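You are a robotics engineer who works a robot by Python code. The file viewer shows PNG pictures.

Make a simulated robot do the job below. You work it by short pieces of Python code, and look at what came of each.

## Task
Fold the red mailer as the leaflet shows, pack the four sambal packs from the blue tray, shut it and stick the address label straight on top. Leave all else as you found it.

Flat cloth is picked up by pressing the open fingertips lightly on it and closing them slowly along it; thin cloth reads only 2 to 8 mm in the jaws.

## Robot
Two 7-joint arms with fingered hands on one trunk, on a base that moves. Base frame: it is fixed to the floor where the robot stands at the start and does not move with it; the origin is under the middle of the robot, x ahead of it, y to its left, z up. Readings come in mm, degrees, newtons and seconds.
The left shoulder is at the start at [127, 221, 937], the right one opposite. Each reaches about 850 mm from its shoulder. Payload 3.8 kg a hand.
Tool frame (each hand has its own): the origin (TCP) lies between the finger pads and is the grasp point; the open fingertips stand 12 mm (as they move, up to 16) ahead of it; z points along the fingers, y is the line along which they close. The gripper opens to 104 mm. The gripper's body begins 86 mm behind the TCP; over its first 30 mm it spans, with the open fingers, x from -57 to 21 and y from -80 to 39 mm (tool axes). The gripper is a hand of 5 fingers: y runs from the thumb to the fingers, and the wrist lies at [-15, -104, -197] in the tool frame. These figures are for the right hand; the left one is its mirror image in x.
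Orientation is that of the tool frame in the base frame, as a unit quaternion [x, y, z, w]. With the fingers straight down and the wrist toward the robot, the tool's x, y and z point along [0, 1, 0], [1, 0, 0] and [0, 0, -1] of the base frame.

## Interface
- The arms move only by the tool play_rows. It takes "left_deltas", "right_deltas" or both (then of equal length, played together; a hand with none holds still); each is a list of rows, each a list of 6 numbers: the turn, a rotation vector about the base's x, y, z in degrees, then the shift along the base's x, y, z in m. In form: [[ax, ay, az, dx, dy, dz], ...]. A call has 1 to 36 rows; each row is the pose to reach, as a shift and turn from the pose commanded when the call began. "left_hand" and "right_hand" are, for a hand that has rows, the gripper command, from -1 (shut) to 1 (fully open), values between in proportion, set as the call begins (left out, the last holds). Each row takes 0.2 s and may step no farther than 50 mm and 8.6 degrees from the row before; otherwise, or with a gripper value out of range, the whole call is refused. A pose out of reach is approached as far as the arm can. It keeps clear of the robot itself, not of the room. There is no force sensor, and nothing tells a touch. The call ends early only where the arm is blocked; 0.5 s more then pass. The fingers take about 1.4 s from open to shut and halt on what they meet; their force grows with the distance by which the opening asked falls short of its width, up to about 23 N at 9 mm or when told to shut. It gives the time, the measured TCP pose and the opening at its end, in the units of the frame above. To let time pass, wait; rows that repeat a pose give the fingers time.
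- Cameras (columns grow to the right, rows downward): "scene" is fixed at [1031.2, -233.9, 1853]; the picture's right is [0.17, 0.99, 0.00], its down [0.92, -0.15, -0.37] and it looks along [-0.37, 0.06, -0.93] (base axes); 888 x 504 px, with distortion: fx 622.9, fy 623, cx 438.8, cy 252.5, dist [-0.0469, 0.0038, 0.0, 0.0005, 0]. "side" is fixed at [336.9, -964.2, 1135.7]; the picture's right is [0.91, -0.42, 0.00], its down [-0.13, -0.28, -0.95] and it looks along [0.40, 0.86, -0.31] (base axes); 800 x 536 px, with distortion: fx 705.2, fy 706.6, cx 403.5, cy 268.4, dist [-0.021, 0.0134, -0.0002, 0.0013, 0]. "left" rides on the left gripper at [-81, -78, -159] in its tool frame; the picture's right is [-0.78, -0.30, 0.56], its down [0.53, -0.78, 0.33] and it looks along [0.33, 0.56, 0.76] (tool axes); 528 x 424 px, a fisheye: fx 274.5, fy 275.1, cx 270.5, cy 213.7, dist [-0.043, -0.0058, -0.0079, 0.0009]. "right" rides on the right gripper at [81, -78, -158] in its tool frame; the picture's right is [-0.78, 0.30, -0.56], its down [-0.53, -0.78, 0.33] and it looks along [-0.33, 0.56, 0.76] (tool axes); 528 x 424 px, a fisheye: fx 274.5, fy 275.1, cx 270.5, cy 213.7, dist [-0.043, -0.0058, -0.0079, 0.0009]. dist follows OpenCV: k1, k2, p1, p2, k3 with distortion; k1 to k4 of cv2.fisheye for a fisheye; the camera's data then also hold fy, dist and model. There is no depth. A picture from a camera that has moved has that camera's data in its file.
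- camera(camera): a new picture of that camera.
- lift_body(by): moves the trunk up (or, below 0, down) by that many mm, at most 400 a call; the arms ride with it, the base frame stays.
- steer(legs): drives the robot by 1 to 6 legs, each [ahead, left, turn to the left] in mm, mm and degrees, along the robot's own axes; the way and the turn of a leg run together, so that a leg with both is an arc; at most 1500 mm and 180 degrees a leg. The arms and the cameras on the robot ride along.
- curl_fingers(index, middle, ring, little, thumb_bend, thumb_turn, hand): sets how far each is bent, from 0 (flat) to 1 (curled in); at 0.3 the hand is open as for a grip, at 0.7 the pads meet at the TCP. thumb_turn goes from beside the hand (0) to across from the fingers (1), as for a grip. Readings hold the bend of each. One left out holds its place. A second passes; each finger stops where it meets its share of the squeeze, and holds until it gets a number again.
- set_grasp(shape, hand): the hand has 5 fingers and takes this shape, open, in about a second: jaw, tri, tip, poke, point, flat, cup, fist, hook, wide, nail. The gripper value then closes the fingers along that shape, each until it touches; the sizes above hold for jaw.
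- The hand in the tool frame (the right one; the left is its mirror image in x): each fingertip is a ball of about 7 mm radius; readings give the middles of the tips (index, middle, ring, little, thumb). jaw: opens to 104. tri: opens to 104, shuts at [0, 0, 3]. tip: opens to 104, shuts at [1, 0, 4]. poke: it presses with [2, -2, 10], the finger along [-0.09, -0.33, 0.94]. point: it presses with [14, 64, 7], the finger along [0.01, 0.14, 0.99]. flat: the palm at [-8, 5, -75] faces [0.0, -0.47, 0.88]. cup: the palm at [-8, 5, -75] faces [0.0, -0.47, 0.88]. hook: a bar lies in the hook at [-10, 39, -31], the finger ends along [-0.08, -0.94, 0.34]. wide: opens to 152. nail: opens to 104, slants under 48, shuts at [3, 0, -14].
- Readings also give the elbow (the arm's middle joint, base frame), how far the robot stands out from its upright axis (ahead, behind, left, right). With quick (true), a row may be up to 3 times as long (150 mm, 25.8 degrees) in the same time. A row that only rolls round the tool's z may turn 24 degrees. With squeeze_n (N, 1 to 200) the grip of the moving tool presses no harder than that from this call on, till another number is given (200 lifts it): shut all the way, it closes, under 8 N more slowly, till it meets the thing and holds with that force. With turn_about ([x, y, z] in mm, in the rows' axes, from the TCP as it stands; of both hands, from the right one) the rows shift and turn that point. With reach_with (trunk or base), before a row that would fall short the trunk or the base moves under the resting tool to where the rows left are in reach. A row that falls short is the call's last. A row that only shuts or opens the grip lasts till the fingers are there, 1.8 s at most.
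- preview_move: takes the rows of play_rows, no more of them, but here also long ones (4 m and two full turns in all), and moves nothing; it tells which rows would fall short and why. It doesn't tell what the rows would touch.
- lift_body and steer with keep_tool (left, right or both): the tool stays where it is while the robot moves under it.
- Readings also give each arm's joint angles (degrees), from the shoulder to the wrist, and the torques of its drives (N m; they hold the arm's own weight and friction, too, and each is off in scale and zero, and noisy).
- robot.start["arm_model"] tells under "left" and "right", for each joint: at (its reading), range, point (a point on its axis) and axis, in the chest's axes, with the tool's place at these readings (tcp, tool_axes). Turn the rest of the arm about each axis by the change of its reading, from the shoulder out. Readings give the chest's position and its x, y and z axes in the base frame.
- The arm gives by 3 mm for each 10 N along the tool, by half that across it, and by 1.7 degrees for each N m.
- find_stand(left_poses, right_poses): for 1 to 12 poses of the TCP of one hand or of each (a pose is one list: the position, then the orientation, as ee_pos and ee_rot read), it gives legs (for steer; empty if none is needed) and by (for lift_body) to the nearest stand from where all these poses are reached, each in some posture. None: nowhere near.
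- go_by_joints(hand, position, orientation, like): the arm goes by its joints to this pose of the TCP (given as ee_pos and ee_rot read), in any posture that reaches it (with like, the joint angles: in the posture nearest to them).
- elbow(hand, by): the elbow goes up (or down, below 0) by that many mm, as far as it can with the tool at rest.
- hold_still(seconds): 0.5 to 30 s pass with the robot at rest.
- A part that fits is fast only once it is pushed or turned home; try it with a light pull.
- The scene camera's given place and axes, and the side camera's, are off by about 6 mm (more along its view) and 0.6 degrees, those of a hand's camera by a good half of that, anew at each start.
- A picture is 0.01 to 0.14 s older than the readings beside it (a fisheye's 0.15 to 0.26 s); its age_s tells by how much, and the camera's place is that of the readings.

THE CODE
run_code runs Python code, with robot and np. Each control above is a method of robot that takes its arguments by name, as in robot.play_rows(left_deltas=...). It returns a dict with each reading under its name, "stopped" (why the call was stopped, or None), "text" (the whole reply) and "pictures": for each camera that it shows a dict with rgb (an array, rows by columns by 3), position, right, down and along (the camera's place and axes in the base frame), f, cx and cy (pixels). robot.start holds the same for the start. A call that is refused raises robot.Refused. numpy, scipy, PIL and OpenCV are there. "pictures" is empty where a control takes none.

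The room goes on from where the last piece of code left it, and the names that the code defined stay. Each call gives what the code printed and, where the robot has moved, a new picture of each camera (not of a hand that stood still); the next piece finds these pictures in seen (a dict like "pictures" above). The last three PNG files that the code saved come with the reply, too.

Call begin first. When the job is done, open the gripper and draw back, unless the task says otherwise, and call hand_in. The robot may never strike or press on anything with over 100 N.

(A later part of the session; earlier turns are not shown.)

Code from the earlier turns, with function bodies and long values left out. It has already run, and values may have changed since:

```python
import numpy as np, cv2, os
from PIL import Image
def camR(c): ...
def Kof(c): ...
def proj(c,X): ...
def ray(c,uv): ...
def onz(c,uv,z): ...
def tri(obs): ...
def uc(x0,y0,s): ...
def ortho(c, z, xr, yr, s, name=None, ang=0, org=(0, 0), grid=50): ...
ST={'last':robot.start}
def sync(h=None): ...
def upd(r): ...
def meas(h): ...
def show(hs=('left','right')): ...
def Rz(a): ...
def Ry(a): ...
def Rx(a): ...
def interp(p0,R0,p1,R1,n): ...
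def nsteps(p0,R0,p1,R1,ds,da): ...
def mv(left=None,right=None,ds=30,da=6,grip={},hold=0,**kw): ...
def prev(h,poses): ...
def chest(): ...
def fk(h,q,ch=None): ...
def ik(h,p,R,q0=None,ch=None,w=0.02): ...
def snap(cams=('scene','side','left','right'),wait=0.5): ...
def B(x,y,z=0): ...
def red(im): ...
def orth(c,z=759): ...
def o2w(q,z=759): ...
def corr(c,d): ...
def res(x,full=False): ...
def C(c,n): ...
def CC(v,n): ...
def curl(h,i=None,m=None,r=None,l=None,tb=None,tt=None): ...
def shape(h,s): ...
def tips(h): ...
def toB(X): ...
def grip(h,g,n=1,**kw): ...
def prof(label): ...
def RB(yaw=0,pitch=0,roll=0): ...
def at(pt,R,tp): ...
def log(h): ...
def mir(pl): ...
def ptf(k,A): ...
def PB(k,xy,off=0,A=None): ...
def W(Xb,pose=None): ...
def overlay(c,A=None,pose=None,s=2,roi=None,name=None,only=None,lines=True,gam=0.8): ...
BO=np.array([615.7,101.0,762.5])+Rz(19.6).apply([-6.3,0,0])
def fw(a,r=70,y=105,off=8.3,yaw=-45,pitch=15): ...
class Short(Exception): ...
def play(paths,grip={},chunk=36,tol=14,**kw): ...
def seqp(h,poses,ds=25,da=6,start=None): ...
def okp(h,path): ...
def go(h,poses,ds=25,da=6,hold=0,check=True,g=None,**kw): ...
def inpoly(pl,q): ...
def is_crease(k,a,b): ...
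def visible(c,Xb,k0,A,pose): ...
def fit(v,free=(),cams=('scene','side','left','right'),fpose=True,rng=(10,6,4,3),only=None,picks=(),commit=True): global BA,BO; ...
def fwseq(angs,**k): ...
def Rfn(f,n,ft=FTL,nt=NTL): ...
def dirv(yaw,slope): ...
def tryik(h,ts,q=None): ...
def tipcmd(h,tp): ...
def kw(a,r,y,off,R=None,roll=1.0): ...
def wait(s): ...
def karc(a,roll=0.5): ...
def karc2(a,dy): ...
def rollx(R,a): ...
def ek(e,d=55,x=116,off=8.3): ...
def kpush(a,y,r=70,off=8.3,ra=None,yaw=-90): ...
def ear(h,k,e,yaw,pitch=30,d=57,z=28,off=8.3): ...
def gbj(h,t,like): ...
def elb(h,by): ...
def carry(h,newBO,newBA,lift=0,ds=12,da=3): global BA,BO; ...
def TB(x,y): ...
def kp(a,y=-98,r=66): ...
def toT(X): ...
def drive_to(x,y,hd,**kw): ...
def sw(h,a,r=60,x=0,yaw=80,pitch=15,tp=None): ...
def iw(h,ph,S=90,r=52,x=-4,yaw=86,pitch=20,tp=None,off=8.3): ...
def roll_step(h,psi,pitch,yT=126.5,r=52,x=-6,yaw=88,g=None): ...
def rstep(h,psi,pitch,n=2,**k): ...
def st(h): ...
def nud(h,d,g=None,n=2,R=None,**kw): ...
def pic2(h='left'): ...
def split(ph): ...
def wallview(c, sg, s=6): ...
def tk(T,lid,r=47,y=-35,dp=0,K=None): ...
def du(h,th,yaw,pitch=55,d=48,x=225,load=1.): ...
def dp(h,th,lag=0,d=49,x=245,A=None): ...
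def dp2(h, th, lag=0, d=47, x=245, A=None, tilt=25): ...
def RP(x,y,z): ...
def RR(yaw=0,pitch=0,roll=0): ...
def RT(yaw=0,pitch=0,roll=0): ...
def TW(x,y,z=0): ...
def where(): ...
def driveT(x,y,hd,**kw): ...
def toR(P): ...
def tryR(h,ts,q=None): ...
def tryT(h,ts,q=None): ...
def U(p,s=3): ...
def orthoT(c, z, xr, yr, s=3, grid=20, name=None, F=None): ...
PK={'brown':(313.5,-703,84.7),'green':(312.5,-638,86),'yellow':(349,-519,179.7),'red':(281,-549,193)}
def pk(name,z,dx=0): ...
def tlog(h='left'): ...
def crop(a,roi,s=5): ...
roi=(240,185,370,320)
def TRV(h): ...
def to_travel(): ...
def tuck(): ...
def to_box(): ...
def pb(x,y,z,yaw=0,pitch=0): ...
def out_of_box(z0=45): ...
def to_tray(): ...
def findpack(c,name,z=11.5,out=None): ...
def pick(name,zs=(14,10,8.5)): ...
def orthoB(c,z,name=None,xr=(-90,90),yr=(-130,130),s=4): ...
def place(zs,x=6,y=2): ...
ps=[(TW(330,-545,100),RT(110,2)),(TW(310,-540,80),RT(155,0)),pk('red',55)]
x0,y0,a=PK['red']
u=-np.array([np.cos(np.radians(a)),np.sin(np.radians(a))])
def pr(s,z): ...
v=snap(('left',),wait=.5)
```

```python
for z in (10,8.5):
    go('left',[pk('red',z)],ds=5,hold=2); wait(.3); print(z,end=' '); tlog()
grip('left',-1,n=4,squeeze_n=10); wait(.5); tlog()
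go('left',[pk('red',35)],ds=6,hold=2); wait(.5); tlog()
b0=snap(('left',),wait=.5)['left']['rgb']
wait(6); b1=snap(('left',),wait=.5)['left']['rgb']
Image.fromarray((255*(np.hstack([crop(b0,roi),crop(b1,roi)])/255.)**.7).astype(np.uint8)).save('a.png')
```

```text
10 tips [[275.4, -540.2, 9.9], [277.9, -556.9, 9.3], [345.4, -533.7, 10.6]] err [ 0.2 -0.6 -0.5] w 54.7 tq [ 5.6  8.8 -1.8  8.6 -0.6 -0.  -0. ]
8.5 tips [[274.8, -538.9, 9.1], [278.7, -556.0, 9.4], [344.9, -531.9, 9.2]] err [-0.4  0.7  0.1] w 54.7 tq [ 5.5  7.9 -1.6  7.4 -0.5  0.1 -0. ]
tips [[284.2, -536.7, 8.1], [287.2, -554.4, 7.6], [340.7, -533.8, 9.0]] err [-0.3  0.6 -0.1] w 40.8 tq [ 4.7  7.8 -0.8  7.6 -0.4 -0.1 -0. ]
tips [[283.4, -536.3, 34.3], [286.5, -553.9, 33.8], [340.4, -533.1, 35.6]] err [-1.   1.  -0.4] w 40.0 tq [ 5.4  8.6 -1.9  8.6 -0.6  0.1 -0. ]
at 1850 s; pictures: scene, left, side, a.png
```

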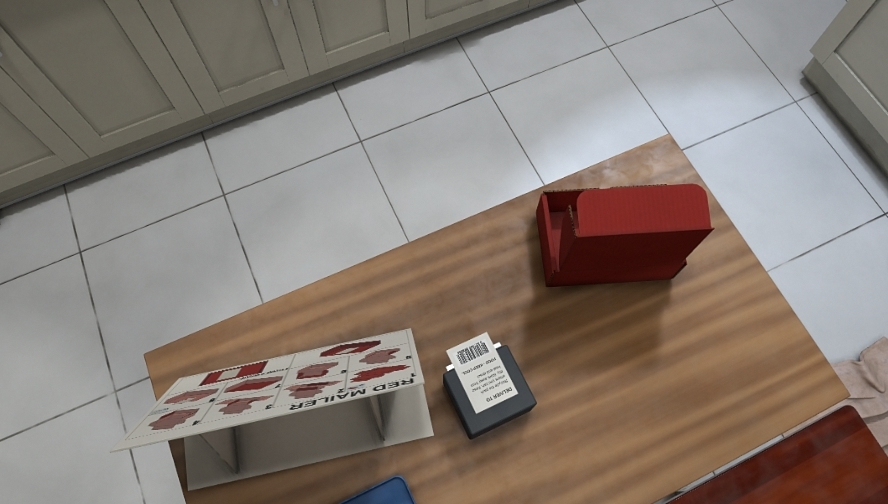

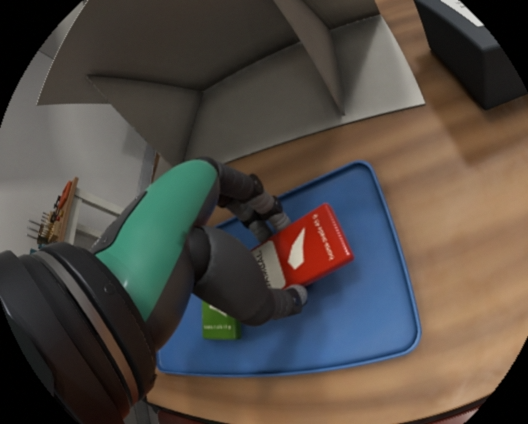

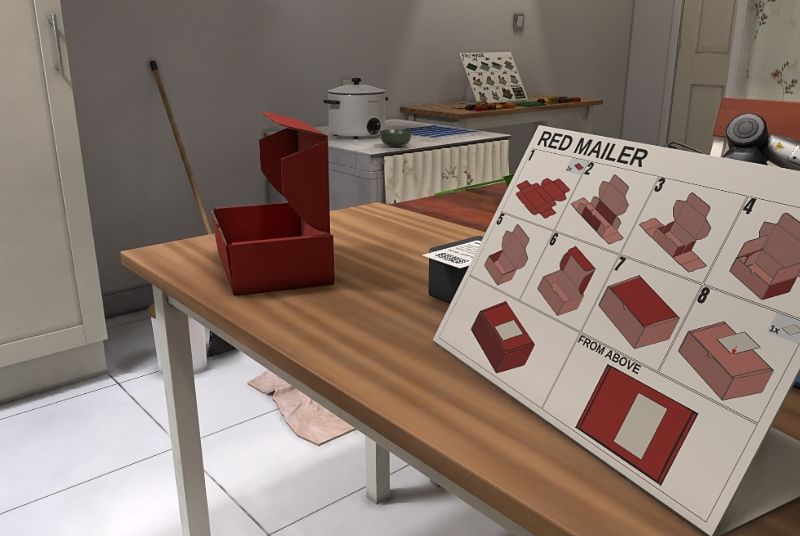

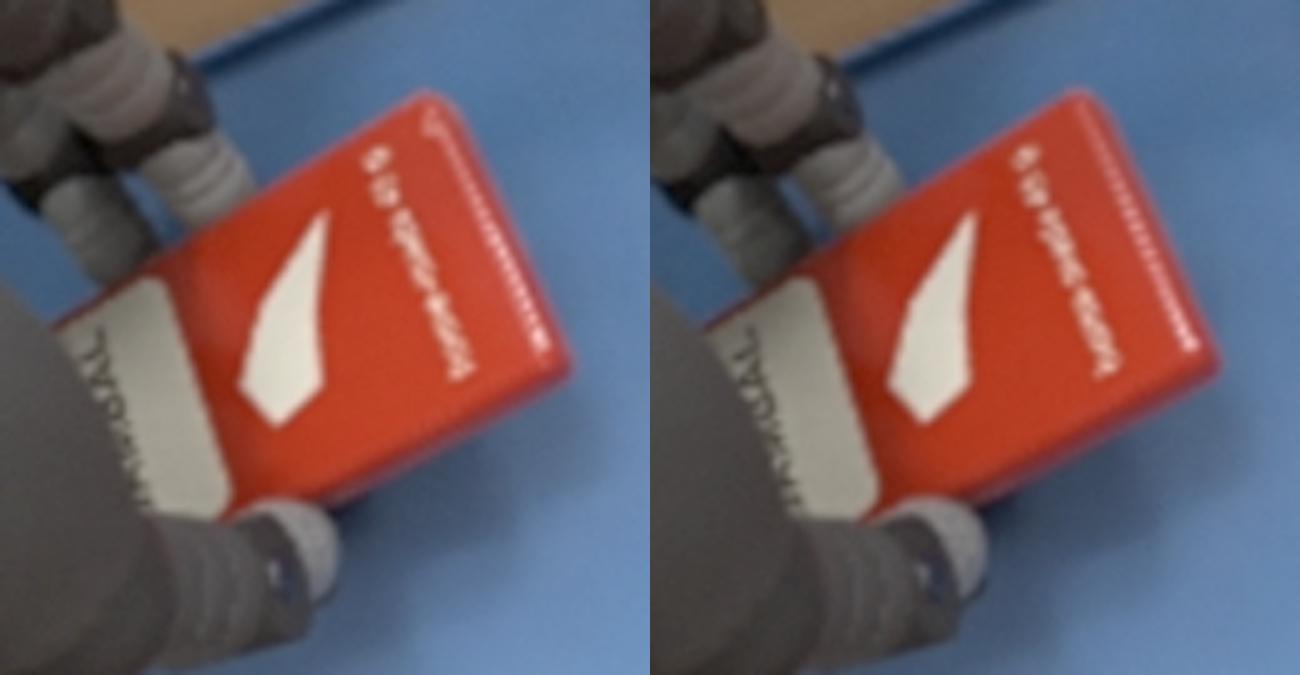

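```python
go('left',[pk('red',55),(TW(330,-535,80),RT(155,0)),(TW(360,-560,100),RT(110,2))],ds=15,da=5)
to_travel(); tuck(); to_box(); tlog()
assert ST['last']['left_gripper_width']>36
v=snap(); fit(v,[],rng=(16,12,8,5))
go('left',[pb(-105,0,215,10,20),pb(-80,0,135,0,5),pb(-30,0,108),pb(-5,0,80),pb(6,2,55)],ds=18,da=5,hold=1)
v=snap(('left',)); overlay(CC(v,'left'),s=2,name='a.png',only=['base','F','K'],gam=.6)
place((42,36,33))
```

```text
left p [1585.5 -440.3 1072.7] err [-0.1 -0.7  2.7] rerr [ 0.2 -0.2 -0.1] w 40.0 q [ 14.  24.  -8. 133.   7. -61.  21.] elb [1173. -641.  945.]
elb [106. 340. 945.] [ 103. -292.  930.]
robot T [  427. -1207.] hd T 29.9 chest z 1208.1 out [582.0, 365.0, 407.0, 350.0]
left p [1586.  -440.3 1072.4] err [ 0.4 -0.7  2.4] rerr [0.1 0.1 0.2] w 40.0 q [ 13.  11.  -3. 133.   6. -63.   7.] elb [1218. -690.  925.]
elb [103. 274. 925.]
robot T [  427. -1207.] hd T 29.9 chest z 1207.3 out [582.0, 365.0, 353.0, 350.0]
[1339.6, -959.6, 15.7]
robot T [  427. -1210.] hd T 0.5 chest z 1208.7 out [582.0, 371.0, 330.0, 350.0]
[230.7, -1268.7, 16.6]
robot T [ -725. -1218.] hd T 1.4 chest z 1208.3 out [582.0, 334.0, 330.0, 350.0]
[-56.6, -198.8, 17.0]
robot T [-721. -110.] hd T 1.8 chest z 1208.6 out [582.0, 338.0, 362.0, 350.0]
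[61.3, -169.5, 15.3]
robot T [-600. -113.] hd T 0.1 chest z 1209.0 out [582.0, 376.0, 360.0, 350.0]
tips [[-40.0, 66.0, 320.7], [-38.1, 83.7, 321.4], [-83.2, 80.0, 286.2]] err [0. 0. 0.] w 39.7 tq [ 6.5  0.9  2.9  8.2 -0.1  1.4  0. ]
fit: d [0.  0.2] BO [612.3 148. ] BA -6.2 {} {} med 0.89
cmd [ 6.   0.5 45.7] err [1.3 1.3 2.4] tipz [ 43.7  43.7 113.  120.1  44.8] ft [ -9.   25.1   4.5   9.2  25.8   4.4  -0.6 -30.    3.3] tq [10.4  0.2  4.7  9.8  0.1  0.9 -0.1]
cmd [ 6.   0.5 39.7] err [-0.4  1.7  0.3] tipz [ 35.6  35.6 104.9 112.   37.8] ft [ -9.   25.1   4.5   9.2  25.8   4.4   0.5 -30.1   2.2] tq [10.4  0.5  4.6  9.2  0.1  0.9  0. ]
cmd [ 6.   0.5 36.7] err [0.9 0.1 1.4] tipz [ 33.7  33.7 103.  110.1  35.9] ft [ -9.   25.1   4.5   9.2  25.8   4.4   0.5 -30.1   2.2] tq [10.4  0.4  4.6 10.1  0.1  0.9 -0. ]
54.0
fit: d [-0.2 -0.5] BO [612.  147.5] BA -5.9 {} {} med 0.85
at 1899 s; pictures: scene, right, left, side, a.png, b.png
```

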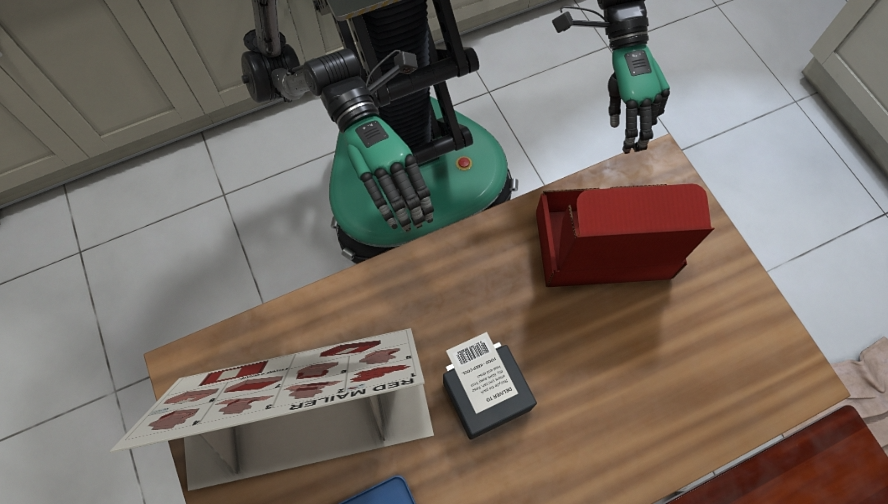

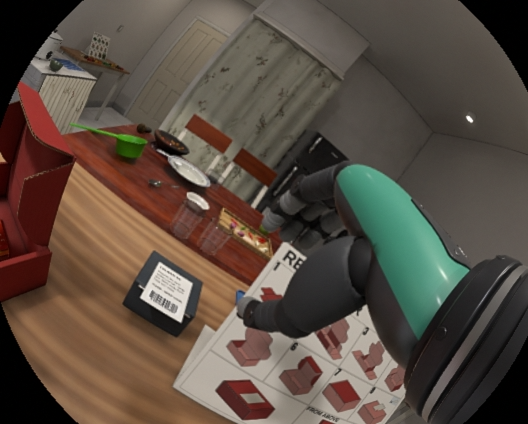

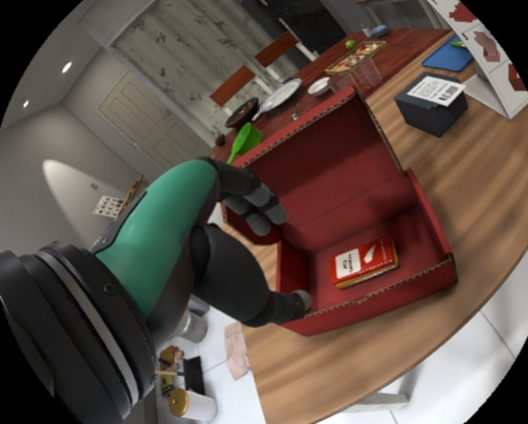

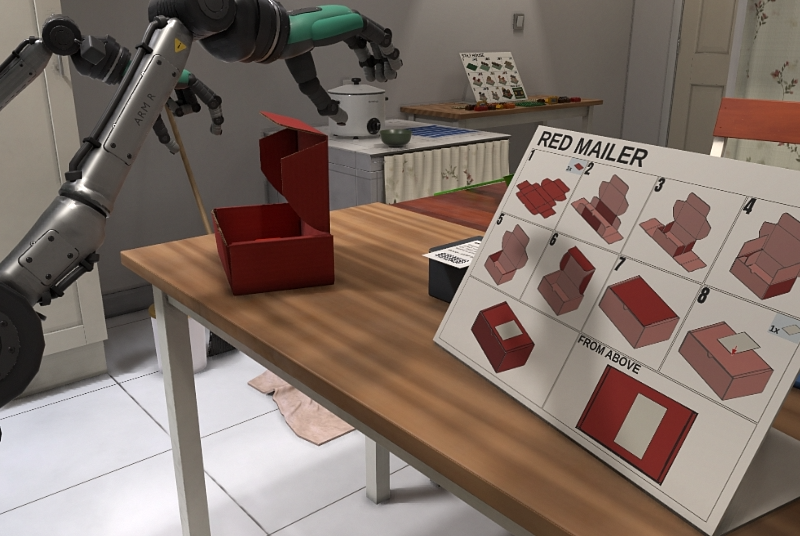

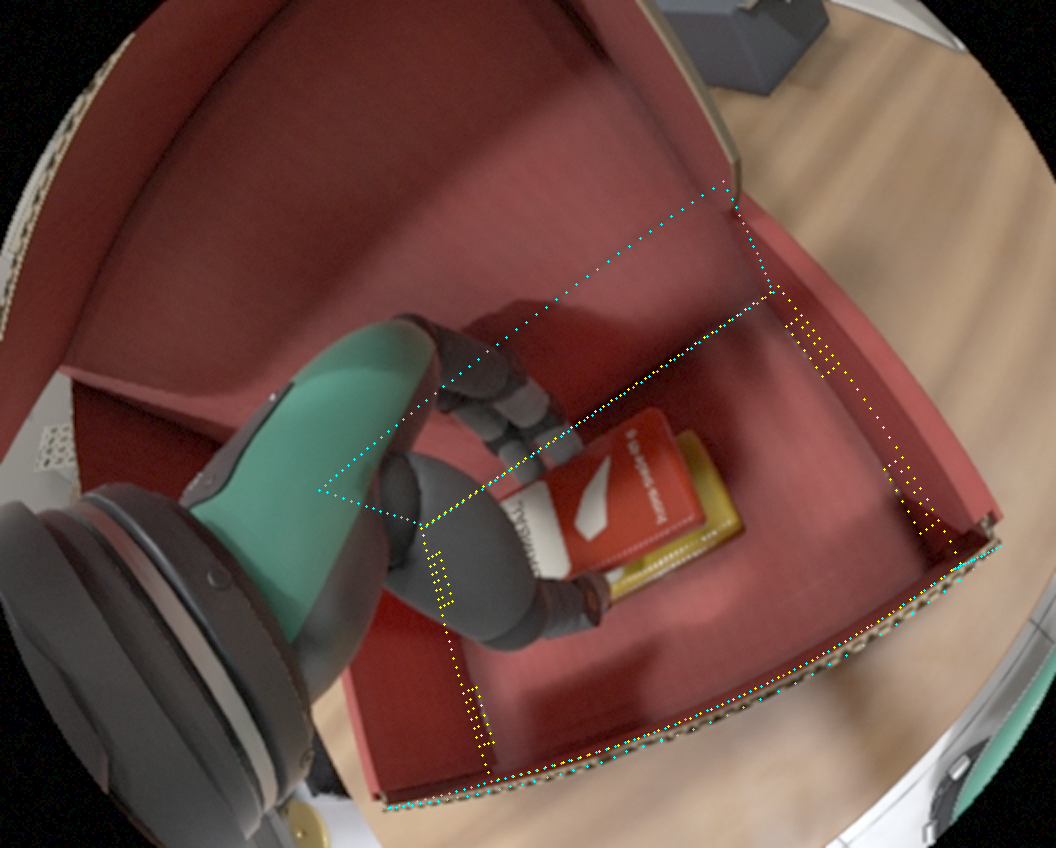

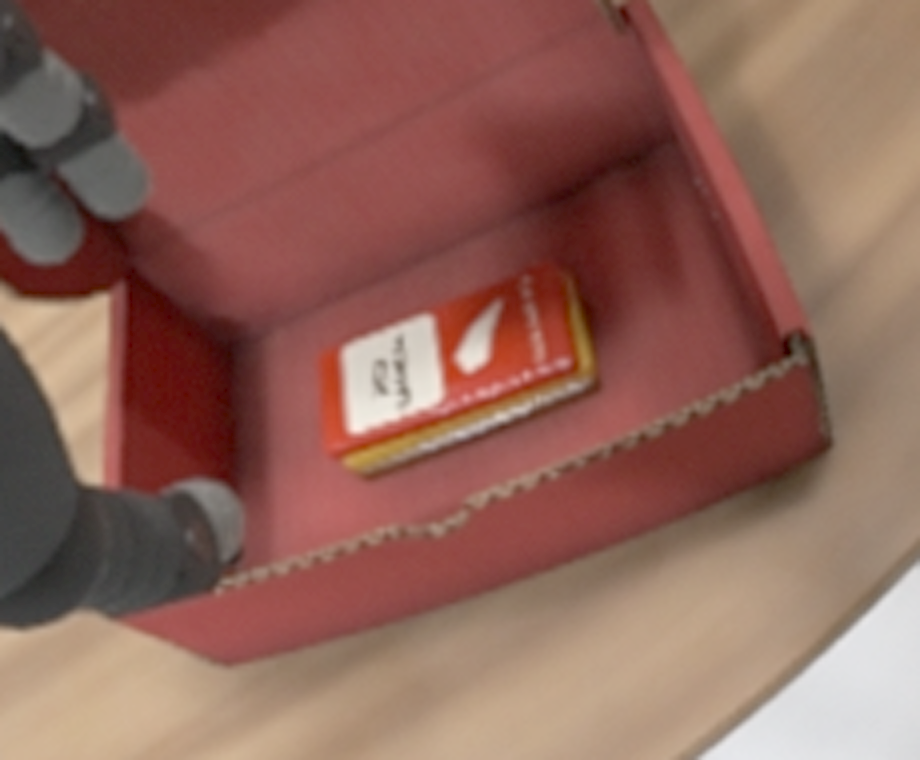

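```python
to_tray()
v=snap(('left',),wait=1.5); g=findpack(CC(v,'left'),'green',z=13.5,out='b.png')
assert abs(g[0]-314)<8 and abs(g[1]+631)<8
PK['green']=(g[0],g[1]-0.5,g[2])
go('left',[pk('green',60)],hold=2,g=0.08); wait(1); tlog()
b0=pick('green')
wait(6); b1=snap(('left',),wait=.5)['left']['rgb']
Image.fromarray((255*(np.hstack([crop(b0,roi),crop(b1,roi)])/255.)**.7).astype(np.uint8)).save('a.png')
```

```text
elb [111. 294. 932.]
robot T [-600. -113.] hd T 0.1 chest z 1209.2 out [583.0, 376.0, 360.0, 350.0]
[-30.5, -190.6, 15.4]
robot T [-694. -109.] hd T 0.2 chest z 1207.6 out [583.0, 349.0, 359.0, 350.0]
[256.3, -1256.6, 16.0]
robot T [ -697. -1213.] hd T 0.8 chest z 1207.9 out [583.0, 350.0, 357.0, 350.0]
[1323.2, -952.4, 16.5]
robot T [  413. -1199.] hd T 1.3 chest z 1208.9 out [583.0, 392.0, 357.0, 350.0]
[1351.8, -956.3, 45.6]
robot T [  439. -1210.] hd T 30.4 chest z 1208.5 out [583.0, 366.0, 357.0, 350.0]
green centre 313.3 -631.6 size 45.1 x 98.2 grip axis 86.0
tips [[325.7, -596.6, 58.1], [308.1, -595.4, 58.4], [312.6, -666.8, 58.6]] err [-0.3  0.8 -1.9] w 55.1 tq [-1.7  4.8  6.2  8.3 -0.1  0.8  0. ]
tips [[324.4, -599.0, 24.3], [306.8, -597.8, 24.6], [311.3, -669.3, 24.8]] err [-1.5 -1.6 -0.7] w 55.1 tq [-1.8  4.9  7.2  7.8 -0.2  0.8 -0. ]
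14 tips [[326.6, -597.3, 13.5], [308.9, -596.1, 13.8], [313.4, -667.6, 14.0]] err [ 0.6  0.1 -0.5] w 55.1 tq [-1.7  4.6  7.2  7.9 -0.2  0.8  0. ]
10 tips [[324.8, -597.5, 10.1], [307.1, -596.2, 10.3], [311.6, -667.7, 10.4]] err [-1.2 -0.1  0. ] w 55.1 tq [-2.1  4.4  7.1  7.5 -0.2  0.8 -0. ]
8.5 tips [[324.9, -597.4, 9.7], [307.2, -596.2, 10.0], [311.7, -667.7, 10.2]] err [-1.1  0.   1.2] w 55.5 tq [-1.9  4.4  6.2  6.6 -0.1  0.6 -0.1]
tips [[324.9, -608.7, 9.4], [306.7, -606.3, 9.6], [312.2, -662.5, 9.7]] err [-0.9 -0.1  1.3] w 39.0 tq [-2.2  4.8  6.5  6.5 -0.2  0.6 -0.1]
tips [[325.1, -609.8, 35.1], [306.9, -607.5, 35.2], [312.4, -663.7, 35.3]] err [-0.7 -1.3  0.4] w 38.6 tq [-2.2  5.1  7.9  7.4 -0.3  0.8  0. ]
at 1949 s; pictures: scene, right, left, side, b.png, a.png
```

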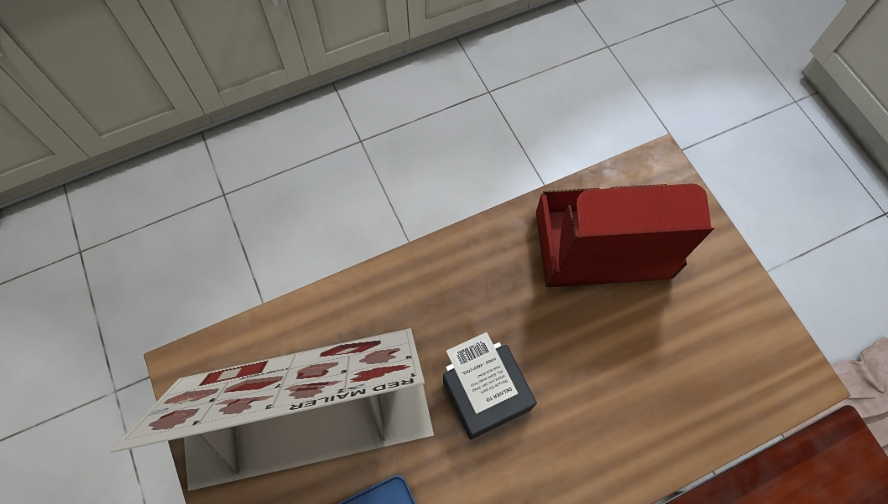

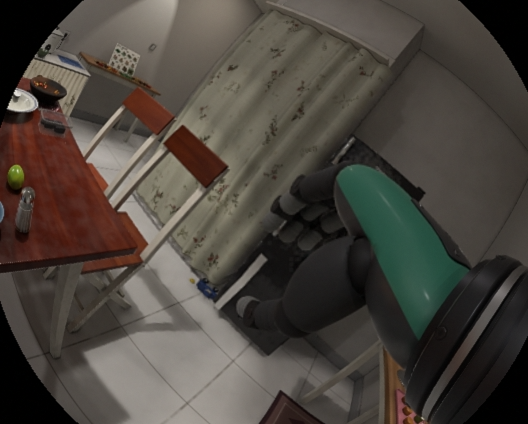

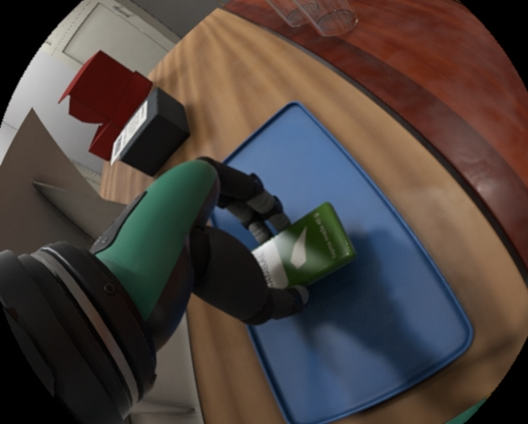

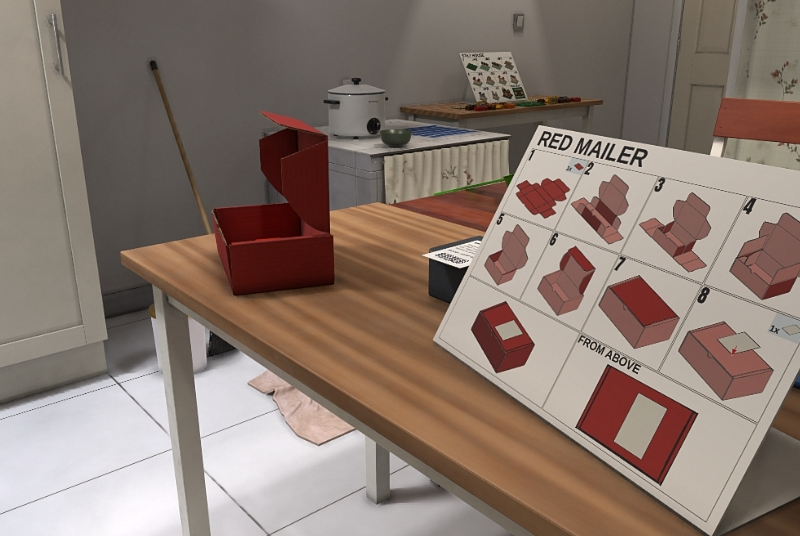

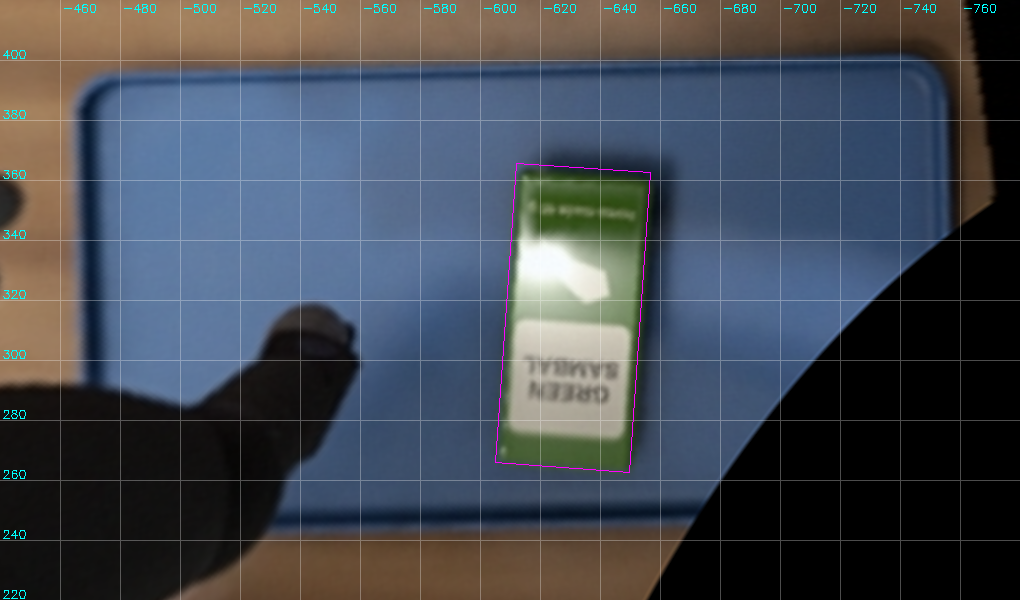

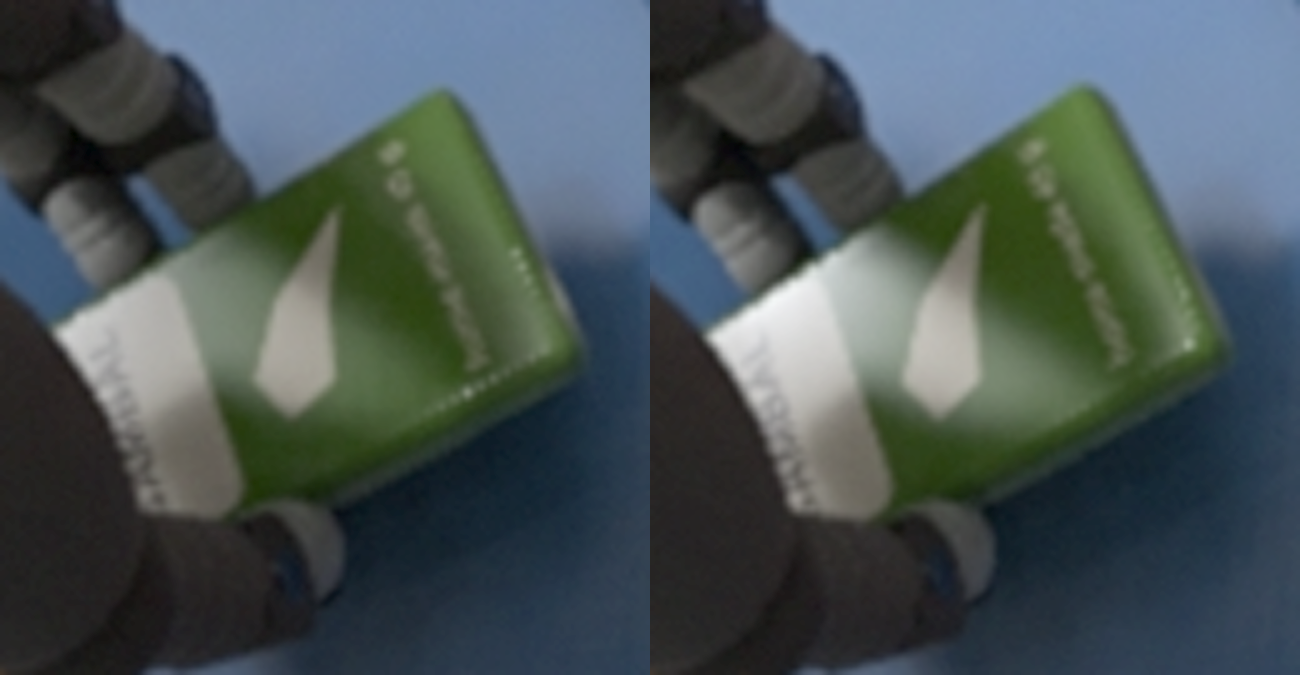

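```python
wait(20); b2=snap(('left',),wait=.5)['left']['rgb']
Image.fromarray((255*(np.hstack([crop(b1,roi),crop(b2,roi)])/255.)**.7).astype(np.uint8)).save('a.png')
G=lambda a: cv2.cvtColor(a,cv2.COLOR_RGB2GRAY).astype(np.float32)[215:275,280:340]
w=cv2.createHanningWindow((60,60),cv2.CV_32F)
print(cv2.phaseCorrelate(G(b0),G(b1),w),cv2.phaseCorrelate(G(b1),G(b2),w)); tlog()
```

```text
((-0.8520718333010251, -0.41876202128637274), 0.9347358417510986) ((0.6930043020440912, 0.5377775368194193), 1.0083058223459456)
tips [[325.1, -609.8, 35.1], [306.9, -606.2, 35.5], [311.3, -664.7, 35.9]] err [-0.7 -1.3  0.4] w 38.8 tq [-1.8  5.3  8.   7.7 -0.3  0.8 -0. ]
at 1970 s; pictures: scene, side, a.png
```

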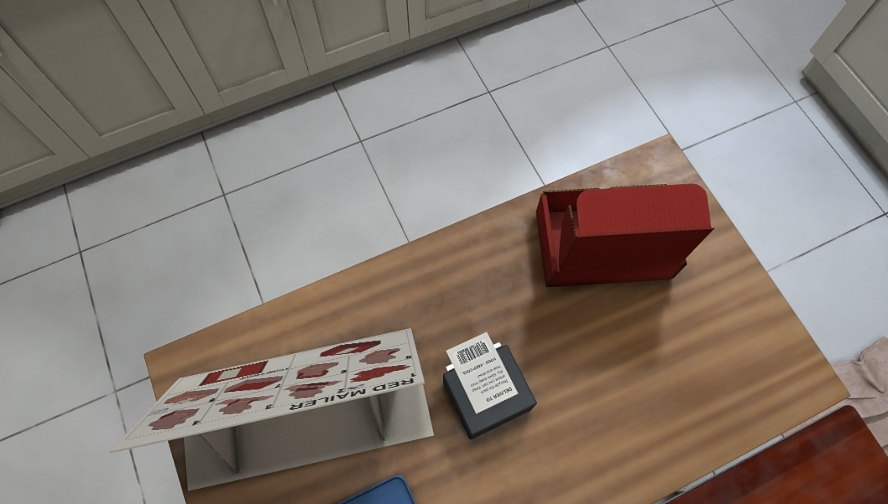

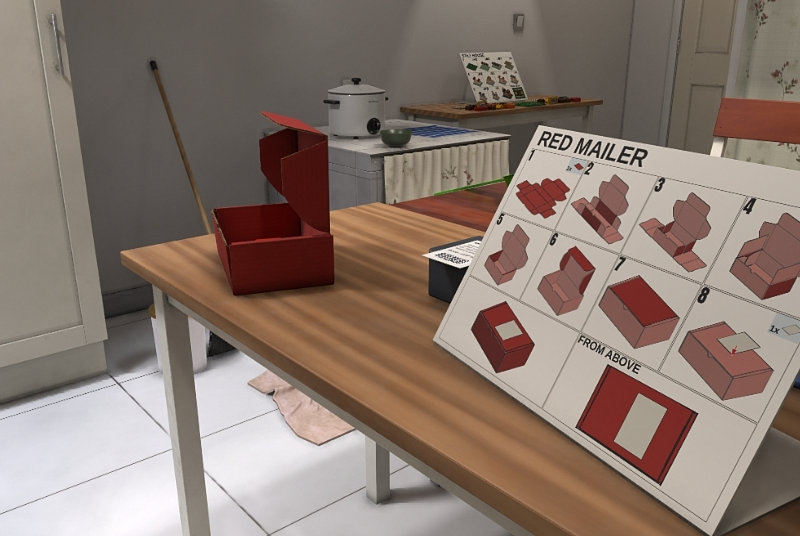

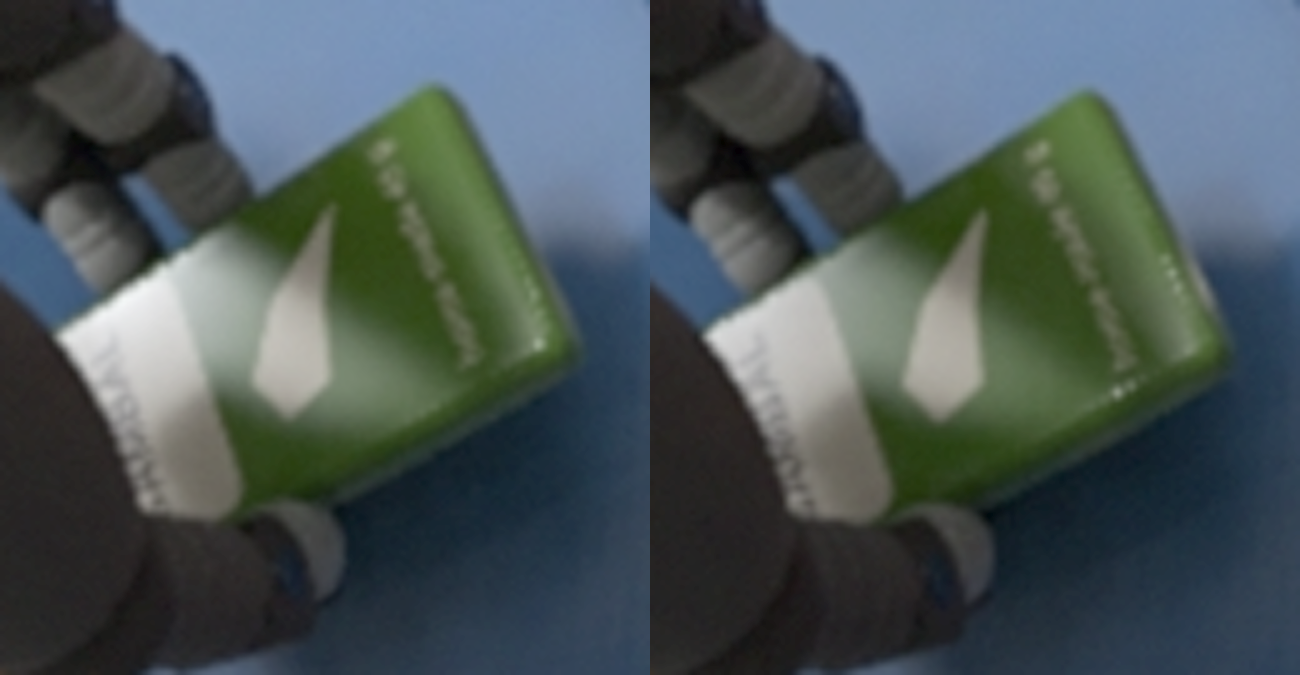

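```python
go('left',[pk('green',55)],ds=10)
to_travel(); tuck()
vTray=snap(('left','right'))
to_box(); tlog()
assert ST['last']['left_gripper_width']>35
v=snap(); fit(v,[],rng=(16,12,8,5))
go('left',[pb(-105,0,215,10,20),pb(-80,0,135,0,5),pb(-30,0,108),pb(-5,2,85),pb(6,5,68)],ds=18,da=5,hold=1)
v=snap(('left',)); overlay(CC(v,'left'),s=2,name='a.png',only=['base','F','K'],gam=.6)
place((55,49,45.5),y=5)
```

```text
left p [1592.6 -439.3 1068.9] err [-1.3 -1.8 -1.1] rerr [ 0.2 -0.3 -0.1] w 39.7 q [ 21.  47. -20. 133.   6. -58.  46.] elb [1126. -569. 1016.]
elb [ 119.  432. 1016.] [ 103. -287.  927.]
robot T [  439. -1210.] hd T 30.4 chest z 1209.5 out [582.0, 366.0, 506.0, 350.0]
left p [1593.2 -436.7 1068.8] err [-0.7  0.8 -1.2] rerr [0.  0.  0.2] w 39.7 q [ 13.  11.  -4. 132.   5. -63.   8.] elb [1225. -685.  925.]
elb [105. 280. 925.]
robot T [  439. -1210.] hd T 30.4 chest z 1207.3 out [582.0, 366.0, 341.0, 350.0]
[1338.1, -953.9, 14.8]
robot T [  427. -1204.] hd T -0.4 chest z 1207.2 out [582.0, 392.0, 332.0, 350.0]
[249.6, -1264.1, 14.7]
robot T [ -705. -1218.] hd T -0.5 chest z 1207.0 out [582.0, 348.0, 332.0, 350.0]
[-35.9, -210.1, 15.0]
robot T [-704. -126.] hd T -0.2 chest z 1208.4 out [582.0, 349.0, 354.0, 350.0]
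[63.2, -161.5, 15.1]
robot T [-596. -105.] hd T -0.1 chest z 1207.4 out [583.0, 372.0, 353.0, 350.0]
tips [[-35.9, 69.8, 320.4], [-33.9, 87.7, 320.8], [-78.2, 81.8, 285.2]] err [0. 0. 0.] w 39.1 tq [ 6.1  0.6  2.8  8.  -0.   1.4 -0.1]
fit: d [0.2 0. ] BO [612.2 147.5] BA -6.2 {} {} med 0.85
cmd [ 6.   3.5 58.7] err [ 1.4 -0.5 -0.7] tipz [ 54.1  54.  124.2 128.2  54.9] ft [ -8.8  24.9   3.9   9.2  25.5   4.   -0.5 -30.8   3.1] tq [10.2 -0.2  5.   9.4  0.1  0.9  0. ]
cmd [ 6.   3.5 52.7] err [-0.1  0.3  0.6] tipz [ 49.4  49.3 119.5 123.5  50.2] ft [ -8.8  24.9   3.9   9.2  25.5   4.   -0.5 -30.8   3.1] tq [10.7  0.4  4.7  9.6  0.1  0.9  0. ]
cmd [ 6.   3.5 49.2] err [ 0.6 -0.1  0.6] tipz [ 45.6  45.8 116.  120.   47. ] ft [ -9.1  24.7   4.2   9.2  25.5   4.    0.7 -31.3   2.8] tq [10.6  0.5  4.6  9.8  0.1  1.  -0. ]
55.2
fit: d [-0.1  0.7] BO [612.2 148.3] BA -5.9 {} {} med 0.78
at 2015 s; pictures: scene, right, left, side, a.png, b.png
```

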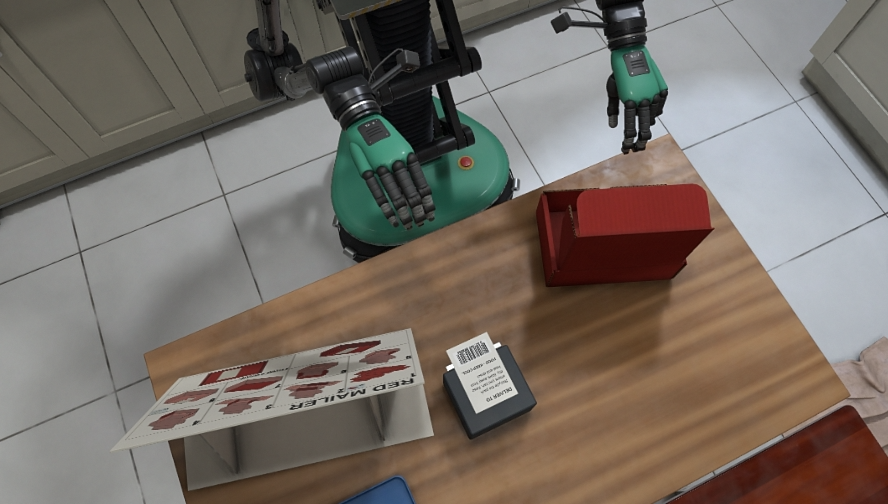

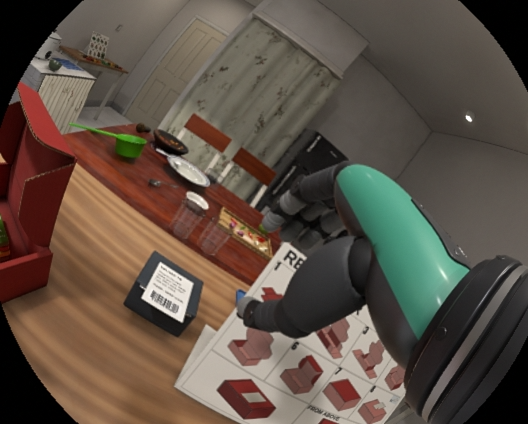

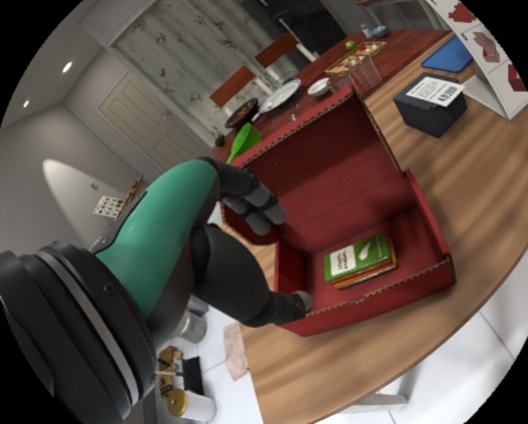

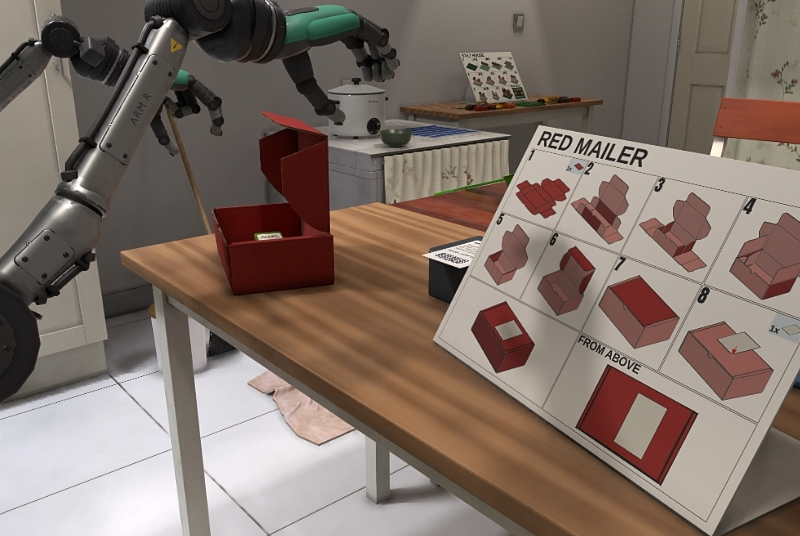

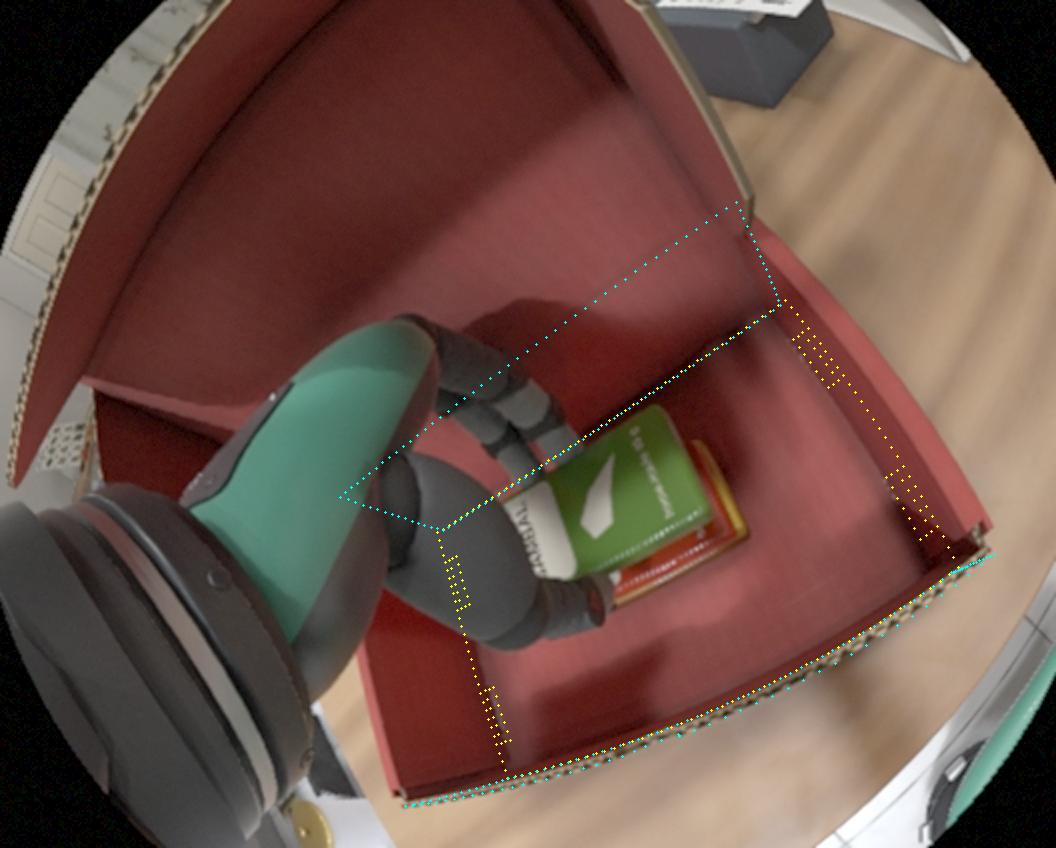

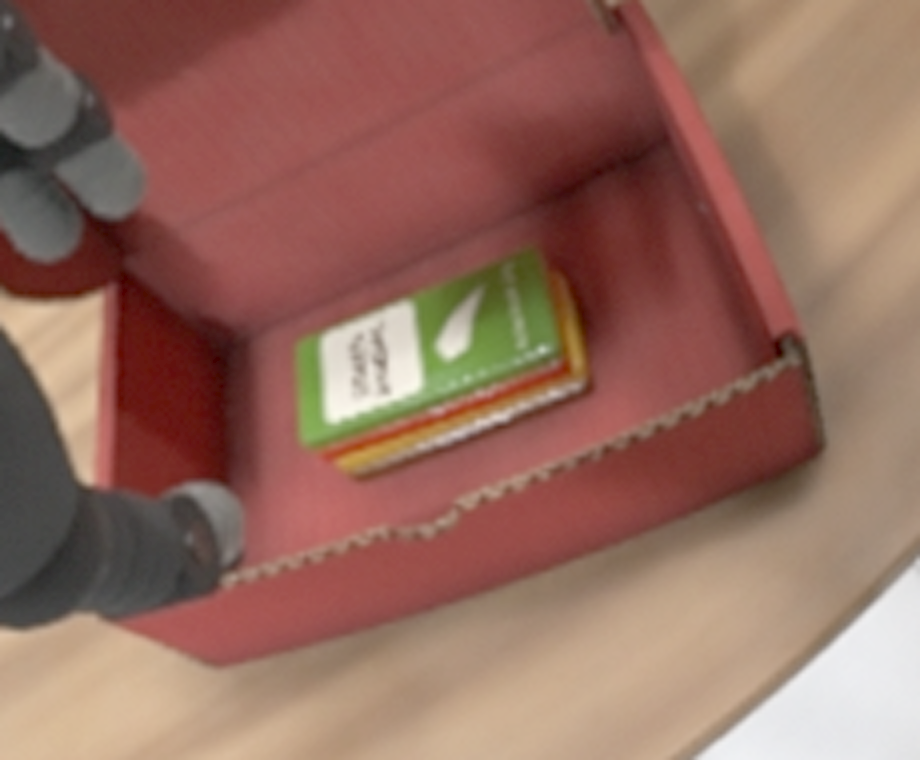

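```python
go('left',[pb(-190,0,230,10,20)],hold=1)
ps=[(TW(-90,-300,290),RT(20,30))]
tryT('right',ps)
go('right',ps,hold=1)
v=snap(wait=1.5)
z0=762.5
for dz in (0,1.5,3,4.5):
    BO=np.array([BO[0],BO[1],z0+dz]); print(dz,end=' '); fit(v,['dL','dR','T','lid','F','K'],commit=False,rng=(8,5,4,3))
BO=np.array([BO[0],BO[1],z0])
overlay(CC(v,'left'),s=2,name='a.png',only=['F','K','dL','dR','T'],gam=.6)
overlay(CC(v,'right'),s=2,name='b.png',only=['F','K','dL','dR','T'],gam=.6)
```

```text
[ 14.  23.   3. 132.  35. -71.  -1.] e0.0 elbT [-492. -441.  181.] wrT [-262. -379.  409.] d307
0 fit: d [ 0.9 -0.3] BO [613.  147.9] BA -6.4 {'dL': 89.9, 'dR': 96.2, 'T': 76.1, 'lid': -2.1, 'F': 88.1, 'K': 91.1} {'dL': 60, 'dR': 122, 'T': 200, 'lid': 0, 'F': 124, 'K': 0} med 0.64
1.5 fit: d [ 1.  -0.2] BO [613.1 147.9] BA -6.4 {'dL': 93.7, 'dR': 96.7, 'T': 78.4, 'lid': -5.3, 'F': 87.6, 'K': 93.3} {'dL': 62, 'dR': 118, 'T': 197, 'lid': 0, 'F': 148, 'K': 0} med 0.62
3 fit: d [ 1.5 -0.3] BO [613.6 147.8] BA -6.5 {'dL': 94.4, 'dR': 96.3, 'T': 80.0, 'lid': -7.0, 'F': 87.3, 'K': 94.4} {'dL': 61, 'dR': 118, 'T': 195, 'lid': 0, 'F': 144, 'K': 0} med 0.60
4.5 fit: d [ 1.3 -0.6] BO [613.4 147.5] BA -6.5 {'dL': 97.1, 'dR': 96.3, 'T': 81.6, 'lid': -8.0, 'F': 87.4, 'K': 95.0} {'dL': 61, 'dR': 118, 'T': 194, 'lid': 0, 'F': 137, 'K': 0} med 0.62
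at 2019 s; pictures: scene, right, left, side, a.png, b.png
```

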